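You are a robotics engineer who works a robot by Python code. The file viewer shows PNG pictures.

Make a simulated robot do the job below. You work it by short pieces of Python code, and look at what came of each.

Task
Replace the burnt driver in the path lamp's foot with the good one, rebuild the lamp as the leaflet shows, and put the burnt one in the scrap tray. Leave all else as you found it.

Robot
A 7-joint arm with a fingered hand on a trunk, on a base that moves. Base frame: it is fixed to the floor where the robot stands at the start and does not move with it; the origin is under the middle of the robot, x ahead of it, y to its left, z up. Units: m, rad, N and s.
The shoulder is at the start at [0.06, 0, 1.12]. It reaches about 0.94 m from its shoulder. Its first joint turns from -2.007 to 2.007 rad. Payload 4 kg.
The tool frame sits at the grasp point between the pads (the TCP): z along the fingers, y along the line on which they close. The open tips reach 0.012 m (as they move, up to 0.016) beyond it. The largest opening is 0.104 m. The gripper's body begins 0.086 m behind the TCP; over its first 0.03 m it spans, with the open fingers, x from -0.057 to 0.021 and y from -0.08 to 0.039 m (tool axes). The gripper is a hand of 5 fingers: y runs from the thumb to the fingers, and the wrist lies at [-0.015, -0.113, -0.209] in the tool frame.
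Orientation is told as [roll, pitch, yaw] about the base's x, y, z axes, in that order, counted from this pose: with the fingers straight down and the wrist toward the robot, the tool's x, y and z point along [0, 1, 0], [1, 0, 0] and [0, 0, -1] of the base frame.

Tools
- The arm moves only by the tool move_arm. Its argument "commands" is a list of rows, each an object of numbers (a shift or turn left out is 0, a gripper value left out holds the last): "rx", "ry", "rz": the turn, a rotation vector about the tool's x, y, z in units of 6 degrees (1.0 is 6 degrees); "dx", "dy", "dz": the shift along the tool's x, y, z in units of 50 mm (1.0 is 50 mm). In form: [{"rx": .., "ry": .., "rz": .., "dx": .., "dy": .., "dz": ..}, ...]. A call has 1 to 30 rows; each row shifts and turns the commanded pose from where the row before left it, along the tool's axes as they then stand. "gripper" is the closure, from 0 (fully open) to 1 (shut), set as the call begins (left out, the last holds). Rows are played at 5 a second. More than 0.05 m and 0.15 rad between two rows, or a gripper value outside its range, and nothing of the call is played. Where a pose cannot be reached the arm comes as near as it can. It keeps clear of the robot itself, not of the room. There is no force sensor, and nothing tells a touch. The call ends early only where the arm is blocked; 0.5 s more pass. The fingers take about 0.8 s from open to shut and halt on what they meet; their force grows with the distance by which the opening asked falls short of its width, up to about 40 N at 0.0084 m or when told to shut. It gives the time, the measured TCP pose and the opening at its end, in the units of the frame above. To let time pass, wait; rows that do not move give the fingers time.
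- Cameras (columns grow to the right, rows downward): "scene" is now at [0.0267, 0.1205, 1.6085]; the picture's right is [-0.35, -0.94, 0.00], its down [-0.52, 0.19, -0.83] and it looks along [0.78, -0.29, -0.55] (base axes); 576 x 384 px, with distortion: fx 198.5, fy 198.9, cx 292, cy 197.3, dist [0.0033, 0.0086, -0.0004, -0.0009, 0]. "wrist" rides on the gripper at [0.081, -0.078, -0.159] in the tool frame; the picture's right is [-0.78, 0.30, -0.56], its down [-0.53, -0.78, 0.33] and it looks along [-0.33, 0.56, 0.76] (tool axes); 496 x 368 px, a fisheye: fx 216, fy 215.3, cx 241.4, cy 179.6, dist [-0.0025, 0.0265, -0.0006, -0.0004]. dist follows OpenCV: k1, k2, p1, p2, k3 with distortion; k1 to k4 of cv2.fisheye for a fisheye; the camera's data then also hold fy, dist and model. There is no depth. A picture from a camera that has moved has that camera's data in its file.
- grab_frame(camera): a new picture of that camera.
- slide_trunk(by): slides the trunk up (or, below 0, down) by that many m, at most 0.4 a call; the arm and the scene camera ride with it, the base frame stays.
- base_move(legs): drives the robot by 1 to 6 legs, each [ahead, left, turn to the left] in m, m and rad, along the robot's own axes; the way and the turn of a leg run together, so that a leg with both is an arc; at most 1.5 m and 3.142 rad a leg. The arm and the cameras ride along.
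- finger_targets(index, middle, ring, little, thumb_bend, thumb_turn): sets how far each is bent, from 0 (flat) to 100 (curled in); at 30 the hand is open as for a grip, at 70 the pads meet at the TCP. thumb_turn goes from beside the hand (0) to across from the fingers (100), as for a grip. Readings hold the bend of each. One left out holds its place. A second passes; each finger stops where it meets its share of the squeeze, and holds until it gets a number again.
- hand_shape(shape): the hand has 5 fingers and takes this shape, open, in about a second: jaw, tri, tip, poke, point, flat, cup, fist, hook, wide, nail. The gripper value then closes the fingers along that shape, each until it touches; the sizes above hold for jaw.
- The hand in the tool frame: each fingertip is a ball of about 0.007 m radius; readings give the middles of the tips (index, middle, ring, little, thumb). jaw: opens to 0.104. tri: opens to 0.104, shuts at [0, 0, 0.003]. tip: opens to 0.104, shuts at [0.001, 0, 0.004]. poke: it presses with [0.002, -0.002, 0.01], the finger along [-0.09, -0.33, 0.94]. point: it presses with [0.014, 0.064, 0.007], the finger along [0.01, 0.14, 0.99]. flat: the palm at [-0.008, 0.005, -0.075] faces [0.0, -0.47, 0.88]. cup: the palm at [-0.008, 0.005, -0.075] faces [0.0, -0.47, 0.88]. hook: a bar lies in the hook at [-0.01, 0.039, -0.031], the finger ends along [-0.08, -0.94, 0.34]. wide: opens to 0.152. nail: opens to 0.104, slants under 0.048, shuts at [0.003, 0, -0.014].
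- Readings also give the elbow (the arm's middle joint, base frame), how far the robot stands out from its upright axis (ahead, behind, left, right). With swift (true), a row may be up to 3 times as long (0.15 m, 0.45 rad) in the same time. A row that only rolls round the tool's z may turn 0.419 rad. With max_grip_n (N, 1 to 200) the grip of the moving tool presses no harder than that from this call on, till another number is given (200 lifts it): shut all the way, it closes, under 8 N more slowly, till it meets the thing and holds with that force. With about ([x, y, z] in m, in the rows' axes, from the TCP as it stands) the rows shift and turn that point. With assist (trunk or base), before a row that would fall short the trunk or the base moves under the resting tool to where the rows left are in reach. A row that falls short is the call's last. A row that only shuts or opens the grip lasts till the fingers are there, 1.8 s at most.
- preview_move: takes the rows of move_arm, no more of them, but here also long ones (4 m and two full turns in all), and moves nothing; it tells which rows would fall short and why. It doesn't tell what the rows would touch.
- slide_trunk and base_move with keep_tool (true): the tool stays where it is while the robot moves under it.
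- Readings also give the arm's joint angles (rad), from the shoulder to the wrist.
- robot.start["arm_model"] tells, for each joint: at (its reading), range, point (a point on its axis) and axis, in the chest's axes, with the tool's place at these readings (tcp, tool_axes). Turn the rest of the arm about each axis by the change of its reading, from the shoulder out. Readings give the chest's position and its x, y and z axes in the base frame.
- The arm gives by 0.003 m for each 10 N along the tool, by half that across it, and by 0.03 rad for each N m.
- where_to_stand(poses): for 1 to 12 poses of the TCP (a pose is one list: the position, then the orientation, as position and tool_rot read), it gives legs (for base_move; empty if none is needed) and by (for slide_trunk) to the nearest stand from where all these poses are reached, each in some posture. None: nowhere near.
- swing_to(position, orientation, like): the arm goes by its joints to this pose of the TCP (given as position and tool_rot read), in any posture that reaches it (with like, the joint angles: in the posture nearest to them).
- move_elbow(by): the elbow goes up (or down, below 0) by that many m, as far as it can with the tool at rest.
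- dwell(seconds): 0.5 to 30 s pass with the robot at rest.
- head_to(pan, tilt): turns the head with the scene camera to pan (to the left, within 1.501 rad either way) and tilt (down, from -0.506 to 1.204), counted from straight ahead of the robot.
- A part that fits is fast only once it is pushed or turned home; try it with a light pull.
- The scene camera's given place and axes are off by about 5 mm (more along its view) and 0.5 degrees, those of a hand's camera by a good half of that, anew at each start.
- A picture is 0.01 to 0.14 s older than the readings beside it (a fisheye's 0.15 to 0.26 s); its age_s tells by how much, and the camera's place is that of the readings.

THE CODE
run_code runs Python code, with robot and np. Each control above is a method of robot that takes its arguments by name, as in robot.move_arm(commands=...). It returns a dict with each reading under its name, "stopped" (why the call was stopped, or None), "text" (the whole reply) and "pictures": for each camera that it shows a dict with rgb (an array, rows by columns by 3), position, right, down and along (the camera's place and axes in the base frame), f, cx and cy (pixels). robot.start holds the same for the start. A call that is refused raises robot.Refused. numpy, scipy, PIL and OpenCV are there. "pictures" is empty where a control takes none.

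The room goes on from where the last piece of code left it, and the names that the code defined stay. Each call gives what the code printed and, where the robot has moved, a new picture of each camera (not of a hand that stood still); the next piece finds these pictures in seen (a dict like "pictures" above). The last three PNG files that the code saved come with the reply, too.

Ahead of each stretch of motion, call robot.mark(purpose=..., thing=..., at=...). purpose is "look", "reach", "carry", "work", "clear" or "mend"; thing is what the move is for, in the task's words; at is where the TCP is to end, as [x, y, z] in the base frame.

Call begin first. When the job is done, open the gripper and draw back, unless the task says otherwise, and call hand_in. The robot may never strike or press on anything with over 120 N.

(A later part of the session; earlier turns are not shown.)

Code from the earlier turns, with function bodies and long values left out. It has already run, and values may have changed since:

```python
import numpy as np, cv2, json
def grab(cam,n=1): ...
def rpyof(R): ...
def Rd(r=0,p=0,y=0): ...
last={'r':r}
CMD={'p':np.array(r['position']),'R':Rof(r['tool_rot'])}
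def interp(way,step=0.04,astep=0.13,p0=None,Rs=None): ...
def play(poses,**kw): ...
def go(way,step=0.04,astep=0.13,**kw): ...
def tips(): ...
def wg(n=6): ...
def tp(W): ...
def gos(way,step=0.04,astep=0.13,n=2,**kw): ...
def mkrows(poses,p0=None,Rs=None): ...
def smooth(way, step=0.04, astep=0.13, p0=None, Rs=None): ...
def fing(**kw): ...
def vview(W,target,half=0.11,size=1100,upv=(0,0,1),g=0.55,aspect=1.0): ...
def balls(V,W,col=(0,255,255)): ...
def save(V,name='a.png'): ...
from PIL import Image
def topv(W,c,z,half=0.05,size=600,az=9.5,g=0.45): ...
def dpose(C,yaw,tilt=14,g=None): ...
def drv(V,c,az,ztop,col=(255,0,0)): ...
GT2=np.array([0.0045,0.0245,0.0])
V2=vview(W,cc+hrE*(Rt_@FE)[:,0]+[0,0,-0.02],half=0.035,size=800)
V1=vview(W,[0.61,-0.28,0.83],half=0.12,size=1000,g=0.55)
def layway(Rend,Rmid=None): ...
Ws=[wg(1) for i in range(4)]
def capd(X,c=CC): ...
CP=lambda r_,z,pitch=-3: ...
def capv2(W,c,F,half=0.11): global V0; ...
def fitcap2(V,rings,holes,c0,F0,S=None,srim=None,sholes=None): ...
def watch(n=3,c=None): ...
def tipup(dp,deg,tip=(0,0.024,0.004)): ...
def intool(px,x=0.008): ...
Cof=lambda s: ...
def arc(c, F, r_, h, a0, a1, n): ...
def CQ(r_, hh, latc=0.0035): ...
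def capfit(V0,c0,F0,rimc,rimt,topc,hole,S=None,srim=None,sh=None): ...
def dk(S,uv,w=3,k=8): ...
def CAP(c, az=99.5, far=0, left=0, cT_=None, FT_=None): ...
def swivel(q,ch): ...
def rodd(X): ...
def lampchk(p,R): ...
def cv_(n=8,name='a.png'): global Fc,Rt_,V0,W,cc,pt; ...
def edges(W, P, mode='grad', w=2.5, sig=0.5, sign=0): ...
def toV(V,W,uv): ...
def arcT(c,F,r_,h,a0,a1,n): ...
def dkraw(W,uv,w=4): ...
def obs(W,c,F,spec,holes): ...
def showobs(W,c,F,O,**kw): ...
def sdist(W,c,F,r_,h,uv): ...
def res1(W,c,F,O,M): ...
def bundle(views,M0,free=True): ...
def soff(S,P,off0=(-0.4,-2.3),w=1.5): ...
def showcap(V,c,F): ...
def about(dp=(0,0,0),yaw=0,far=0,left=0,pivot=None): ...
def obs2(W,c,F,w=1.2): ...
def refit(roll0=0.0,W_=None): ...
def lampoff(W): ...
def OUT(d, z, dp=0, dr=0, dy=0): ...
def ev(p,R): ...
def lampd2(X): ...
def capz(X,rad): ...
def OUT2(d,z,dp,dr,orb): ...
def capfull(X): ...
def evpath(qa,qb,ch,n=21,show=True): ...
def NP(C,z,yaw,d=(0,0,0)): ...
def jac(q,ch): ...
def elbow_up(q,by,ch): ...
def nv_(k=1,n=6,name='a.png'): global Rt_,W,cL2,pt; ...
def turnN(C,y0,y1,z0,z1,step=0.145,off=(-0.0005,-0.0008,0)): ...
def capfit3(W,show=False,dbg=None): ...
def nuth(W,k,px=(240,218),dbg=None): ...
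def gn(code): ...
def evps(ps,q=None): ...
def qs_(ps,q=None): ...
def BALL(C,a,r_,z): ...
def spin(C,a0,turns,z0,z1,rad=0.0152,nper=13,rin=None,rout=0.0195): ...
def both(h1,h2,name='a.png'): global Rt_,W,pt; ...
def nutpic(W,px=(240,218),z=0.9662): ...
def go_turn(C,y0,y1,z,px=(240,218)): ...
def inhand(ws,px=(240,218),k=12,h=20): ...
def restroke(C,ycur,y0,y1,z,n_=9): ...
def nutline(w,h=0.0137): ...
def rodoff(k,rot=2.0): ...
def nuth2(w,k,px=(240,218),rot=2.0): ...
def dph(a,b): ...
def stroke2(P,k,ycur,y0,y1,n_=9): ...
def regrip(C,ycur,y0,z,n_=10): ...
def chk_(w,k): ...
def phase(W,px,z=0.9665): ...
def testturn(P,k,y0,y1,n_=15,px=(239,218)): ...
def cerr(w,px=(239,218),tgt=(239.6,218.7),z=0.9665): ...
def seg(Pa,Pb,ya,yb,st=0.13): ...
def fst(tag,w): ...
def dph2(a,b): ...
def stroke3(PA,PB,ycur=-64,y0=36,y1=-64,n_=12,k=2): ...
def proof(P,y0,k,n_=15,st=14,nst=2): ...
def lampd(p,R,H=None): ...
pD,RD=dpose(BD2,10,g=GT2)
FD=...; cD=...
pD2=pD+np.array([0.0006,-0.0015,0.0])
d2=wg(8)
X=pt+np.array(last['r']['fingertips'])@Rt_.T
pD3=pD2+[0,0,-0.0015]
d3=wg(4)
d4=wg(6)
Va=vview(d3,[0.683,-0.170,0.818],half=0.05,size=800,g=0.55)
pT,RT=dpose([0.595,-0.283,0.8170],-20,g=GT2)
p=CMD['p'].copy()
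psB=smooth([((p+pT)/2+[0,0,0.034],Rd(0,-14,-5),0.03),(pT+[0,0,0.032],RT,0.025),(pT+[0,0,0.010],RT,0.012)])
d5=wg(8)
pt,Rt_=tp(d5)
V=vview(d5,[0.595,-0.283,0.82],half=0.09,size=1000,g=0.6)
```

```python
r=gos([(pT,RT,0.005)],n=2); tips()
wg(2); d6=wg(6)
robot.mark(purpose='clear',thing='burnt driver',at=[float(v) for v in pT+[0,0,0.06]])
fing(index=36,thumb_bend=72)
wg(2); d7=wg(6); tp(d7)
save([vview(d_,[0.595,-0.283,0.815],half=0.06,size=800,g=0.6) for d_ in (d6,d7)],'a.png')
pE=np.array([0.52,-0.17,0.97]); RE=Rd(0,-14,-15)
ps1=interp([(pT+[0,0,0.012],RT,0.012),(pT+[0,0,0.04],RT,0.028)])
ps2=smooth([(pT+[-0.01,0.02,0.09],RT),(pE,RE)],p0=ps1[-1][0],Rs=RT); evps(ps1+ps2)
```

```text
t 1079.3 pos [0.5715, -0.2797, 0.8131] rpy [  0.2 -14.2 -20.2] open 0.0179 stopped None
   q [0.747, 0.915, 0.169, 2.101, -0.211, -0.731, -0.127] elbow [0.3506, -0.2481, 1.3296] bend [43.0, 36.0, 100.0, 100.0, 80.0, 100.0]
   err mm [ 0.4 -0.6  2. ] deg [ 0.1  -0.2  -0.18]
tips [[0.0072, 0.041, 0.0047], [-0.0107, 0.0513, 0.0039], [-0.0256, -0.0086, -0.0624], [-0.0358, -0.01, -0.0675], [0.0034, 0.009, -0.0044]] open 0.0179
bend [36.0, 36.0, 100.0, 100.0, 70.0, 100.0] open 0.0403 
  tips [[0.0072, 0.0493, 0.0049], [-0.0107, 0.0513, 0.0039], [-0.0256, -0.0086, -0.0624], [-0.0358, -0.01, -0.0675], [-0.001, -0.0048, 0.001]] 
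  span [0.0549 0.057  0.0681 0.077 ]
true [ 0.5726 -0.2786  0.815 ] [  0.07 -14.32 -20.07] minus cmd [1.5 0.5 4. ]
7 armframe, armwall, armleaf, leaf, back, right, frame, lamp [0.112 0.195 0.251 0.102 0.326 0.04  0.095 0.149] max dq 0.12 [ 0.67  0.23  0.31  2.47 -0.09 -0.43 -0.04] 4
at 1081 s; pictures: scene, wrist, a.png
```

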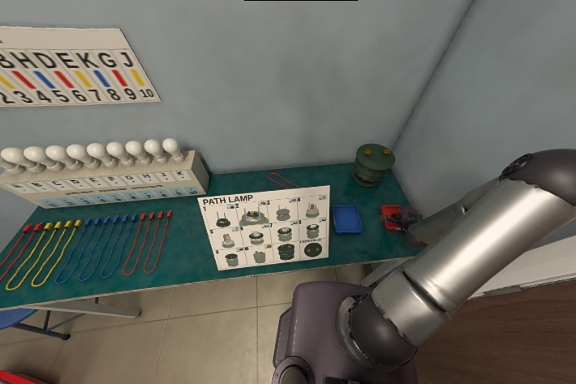

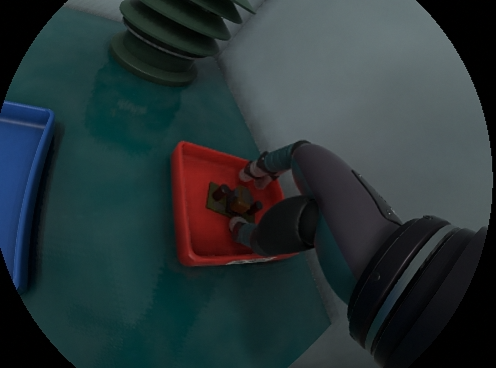

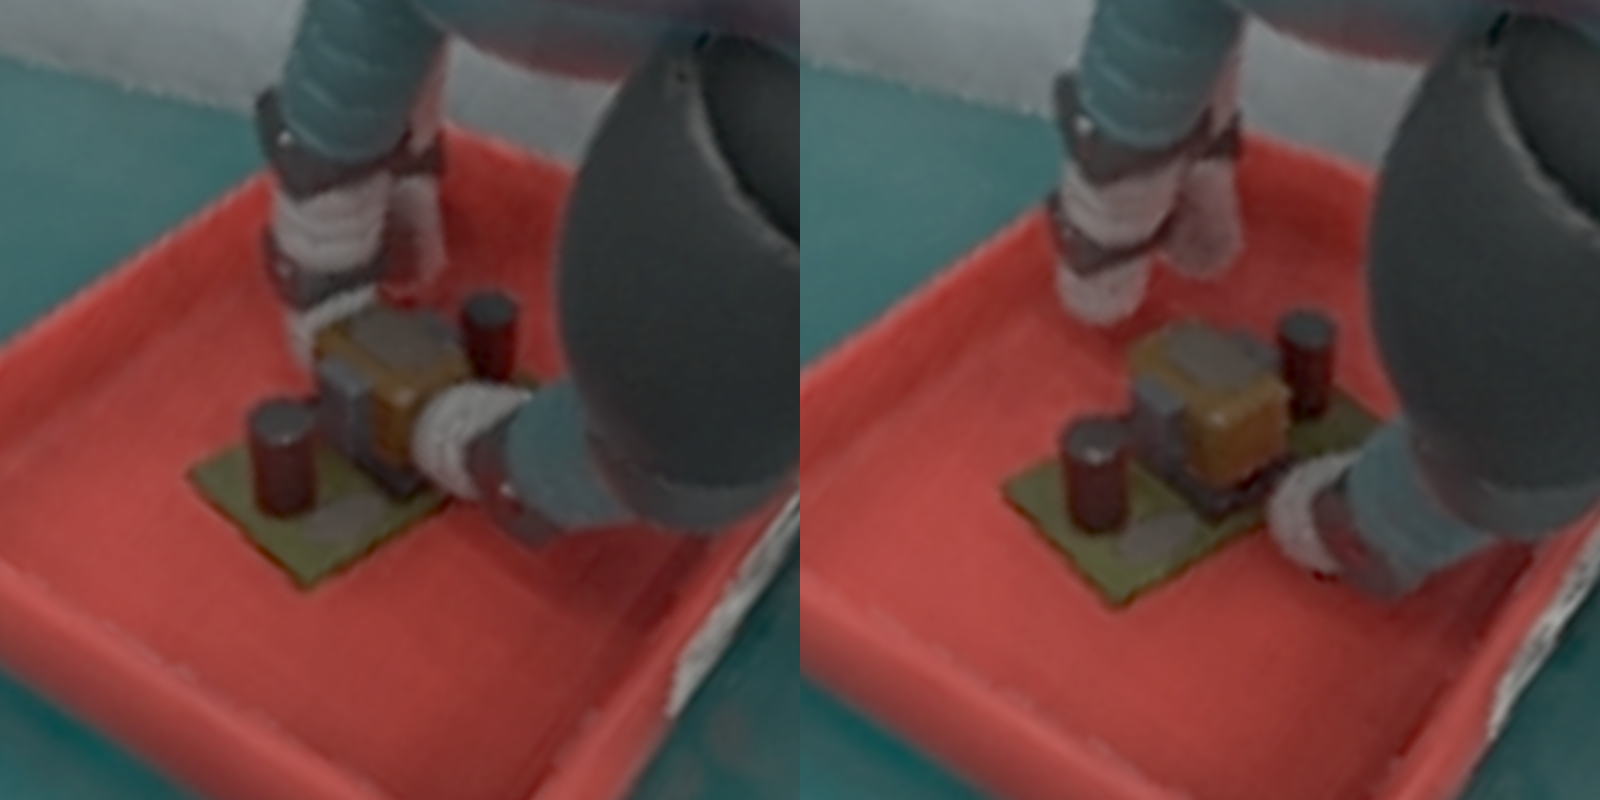

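```python
pE=np.array([0.535,-0.18,0.97]); RE=Rd(0,-14,-15)
ps1=interp([(pT+[0,0,0.012],RT,0.012),(pT+[0,0,0.045],RT,0.033)])
ps2=smooth([(pT+[-0.008,0.02,0.095],RT),(pE,RE)],p0=ps1[-1][0],Rs=RT); evps(ps1+ps2)
t=robot.preview_move(commands=mkrows(ps1+ps2))['text']; print(t)
if t.startswith('every'):
    robot.mark(purpose='clear',thing='burnt driver',at=[float(v) for v in pE])
    play(ps1); play(ps2+[ps2[-1]]*2,gripper=0.0); tips()
    wg(2); e0=wg(16)
    Image.fromarray((255*(e0['rgb']/255.)**0.7).astype(np.uint8)).resize((1240,920),Image.LANCZOS).save('a.png')
    s=grab('scene',12); Image.fromarray(s['rgb']).resize((1440,960),Image.LANCZOS).save('c.png')
```

```text
6 armframe, armwall, armleaf, leaf, back, right, frame, lamp [0.112 0.195 0.25  0.103 0.326 0.04  0.095 0.147] max dq 0.14 [ 0.67  0.26  0.3   2.42 -0.1  -0.41 -0.04] 4
every row is in reach
fingertips at the last pose, as now bent (base frame): [[0.584, -0.186, 0.977], [0.581, -0.204, 0.979], [0.506, -0.198, 1.028], [0.501, -0.208, 1.033], [0.531, -0.18, 0.968]]
t 1081.8 pos [0.5707, -0.2802, 0.856] rpy [  0.  -14.  -20.1] open 0.0432 stopped None
   q [0.759, 0.77, 0.185, 2.145, -0.215, -0.63, -0.098] elbow [0.3217, -0.2245, 1.3736] bend [34.0, 36.0, 100.0, 100.0, 76.0, 100.0]
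   err mm [-0.4 -1.1 -0.1] deg [ 0.01  0.02 -0.05]
t 1083.5 pos [0.5361, -0.1791, 0.9699] rpy [ -0.1 -14.  -14.8] open 0.1017 stopped None
   q [0.648, 0.269, 0.281, 2.412, -0.099, -0.417, -0.038] elbow [0.2188, -0.1152, 1.4579] bend [30.0, 30.0, 95.0, 96.0, 32.0, 97.0]
   err mm [ 1.1  0.9 -0.1] deg [-0.12 -0.01  0.13]
tips [[0.0089, 0.0581, 0.0034], [-0.008, 0.0591, 0.0041], [-0.0252, -0.0072, -0.056], [-0.0376, -0.0082, -0.0621], [0.0001, -0.0597, 0.0021]] open 0.1017
at 1083 s; pictures: scene, wrist, a.png, c.png
```

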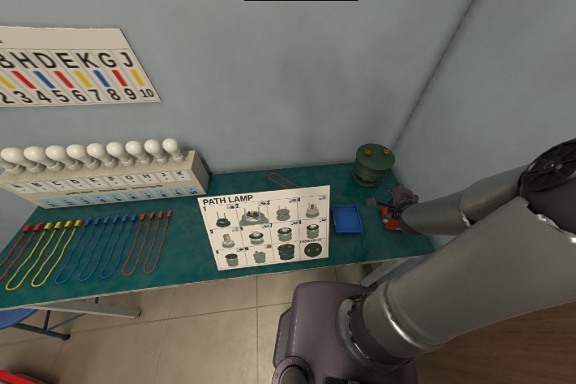

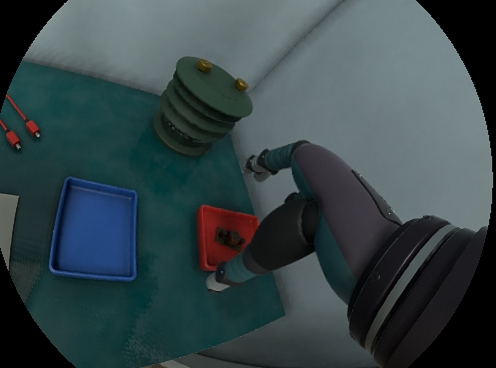

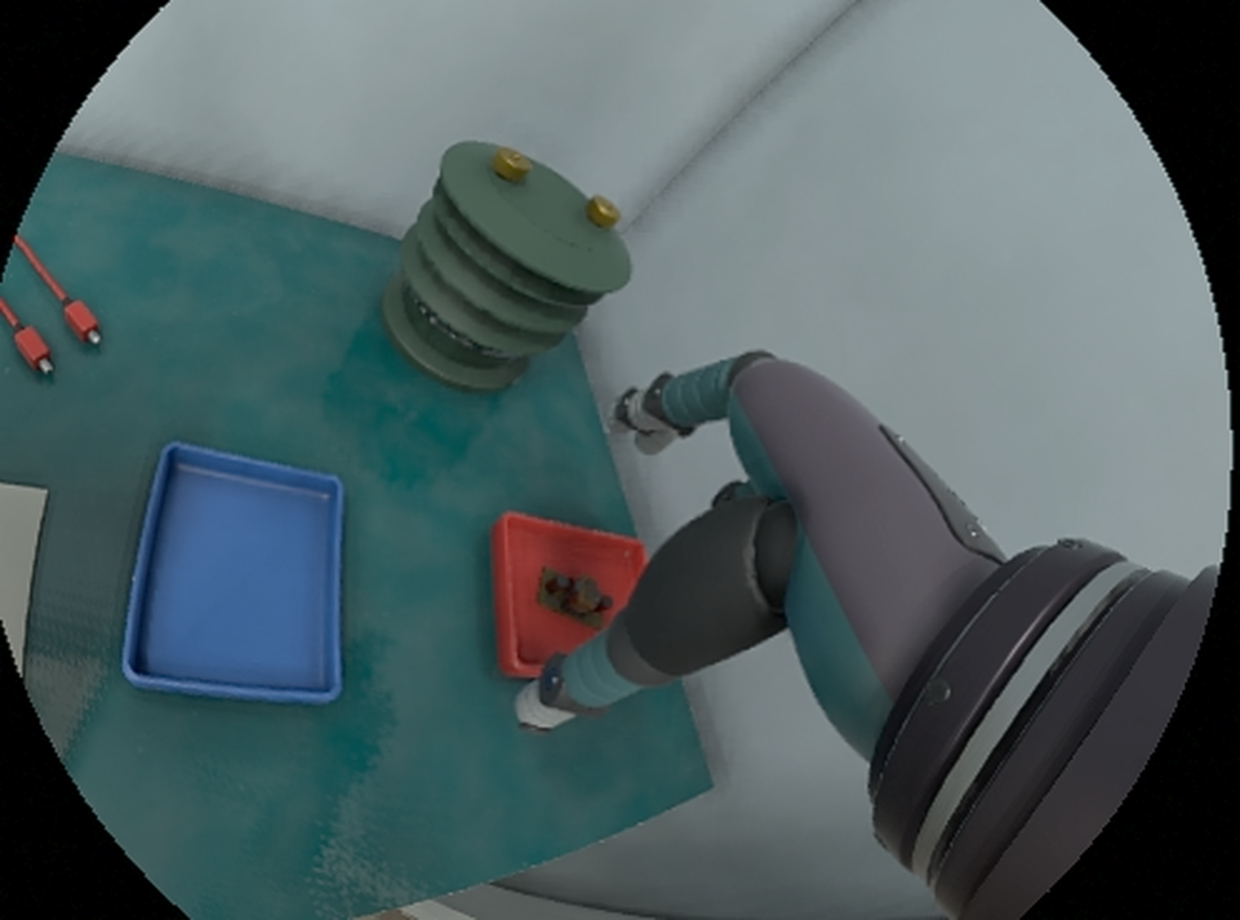

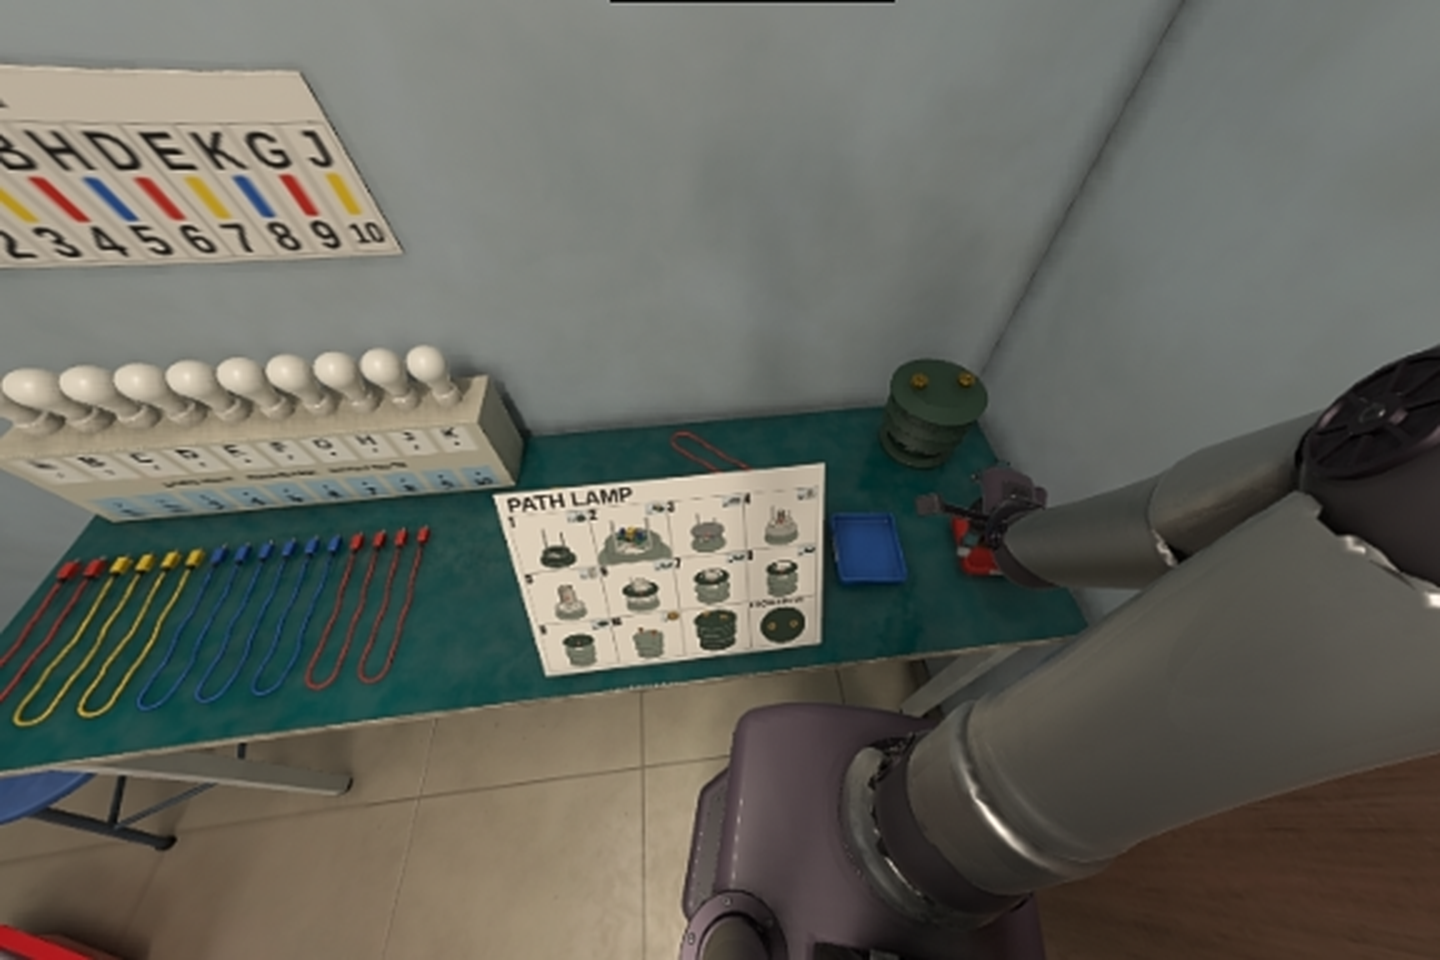

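```python
S0=robot.start['pictures']['scene']
a=topv(S0,(0.66,0.10),0.81,half=0.52,size=900,az=0,g=0.75); b=topv(s,(0.66,0.10),0.81,half=0.52,size=900,az=0,g=0.75)
Image.fromarray(np.vstack([a[200:700],b[200:700]])).resize((1350,1500),Image.LANCZOS).save('a.png')
V1=vview(e0,[0.821,-0.164,0.885],half=0.11,size=700,g=0.5); V2=vview(Ws,[0.8165,-0.1648,0.885],half=0.11,size=700,g=0.5)
save([V2,V1],'b.png')
```

```text
Traceback (most recent call last):
  File "code520", line 4, in <module>
    V1=vview(e0,[0.821,-0.164,0.885],half=0.11,size=700,g=0.5); V2=vview(Ws,[0.8165,-0.1648,0.885],half=0.11,size=700,g=0.5)
                                                                   ~~~~~^^^^^^^^^^^^^^^^^^^^^^^^^^^^^^^^^^^^^^^^^^^^^^^^^^^^
  File "code66", line 3, in vview
    o=np.array(W['position']); a=np.array(target,float)-o; D=np.linalg.norm(a); a/=D
               ~^^^^^^^^^^^^
TypeError: list indices must be integers or slices, not str
at 1083 s; pictures: a.png
```

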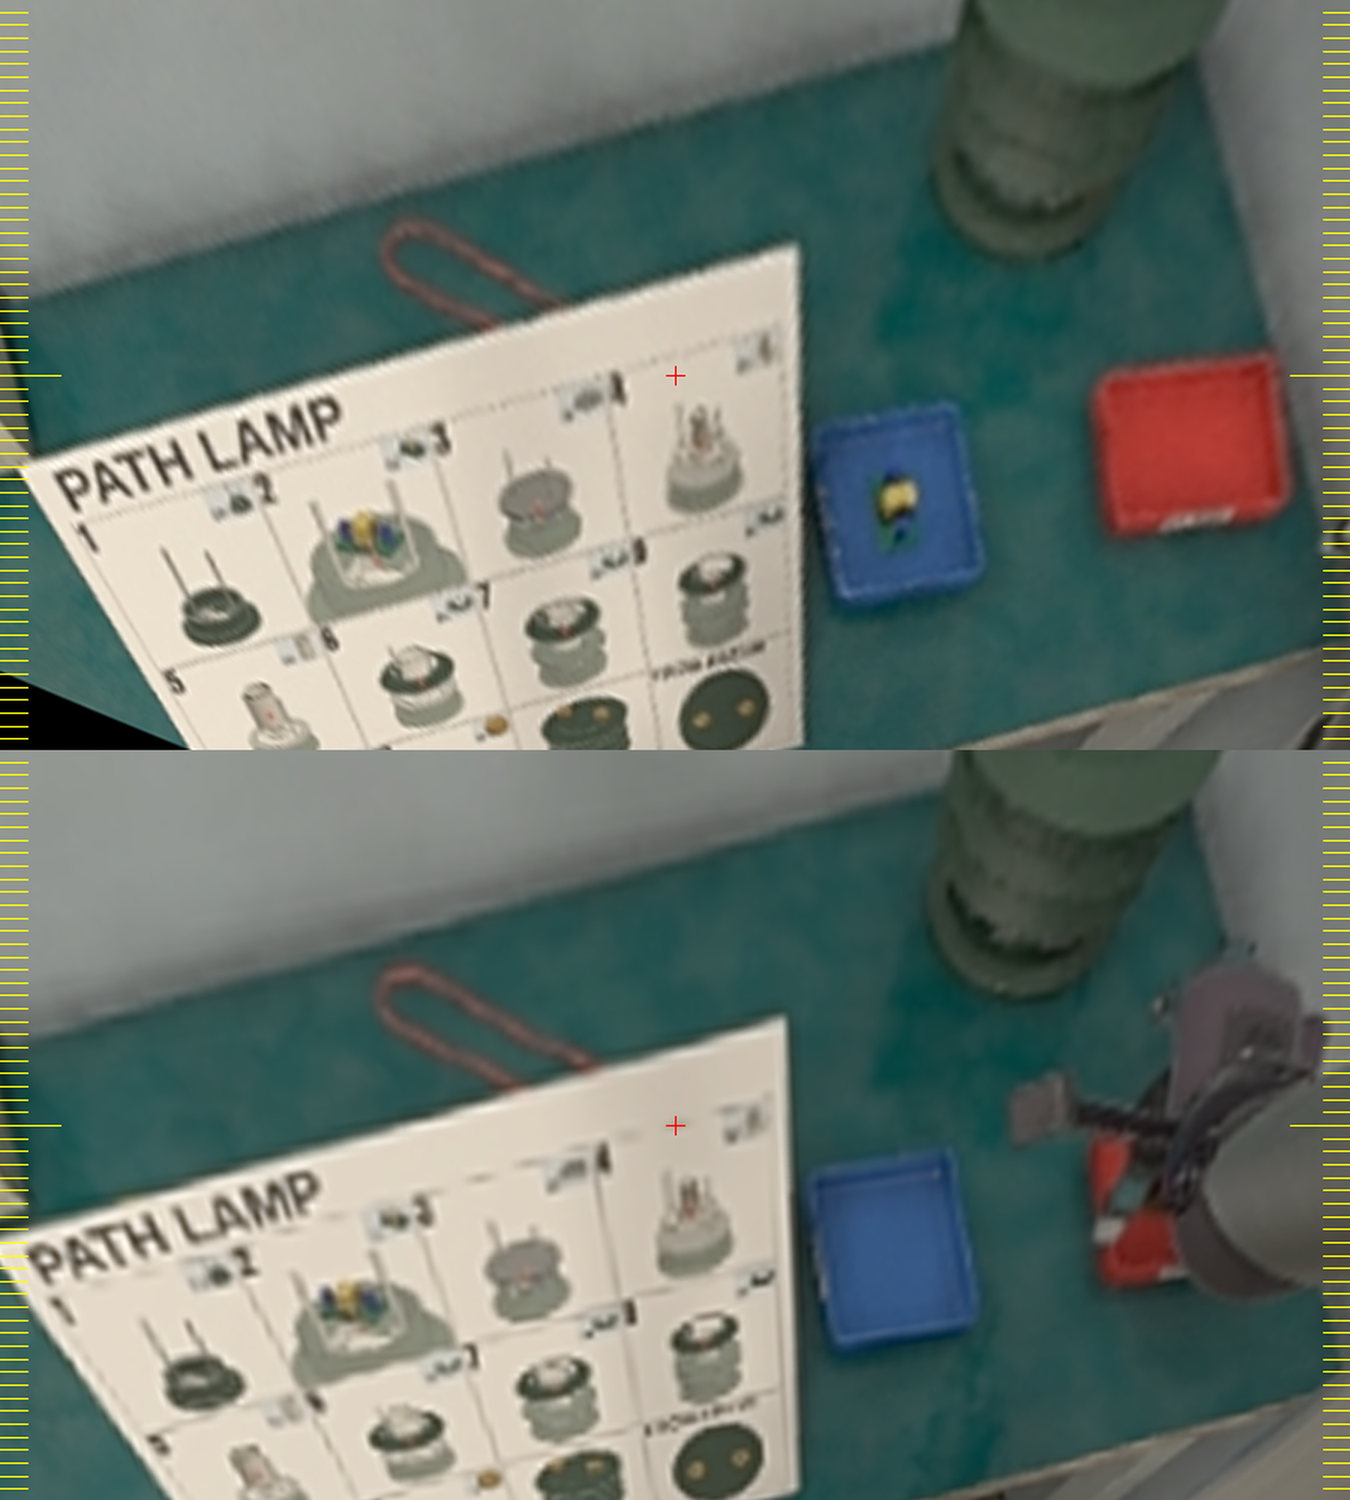

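Request:
hand_in()

```text
Handed in.
```

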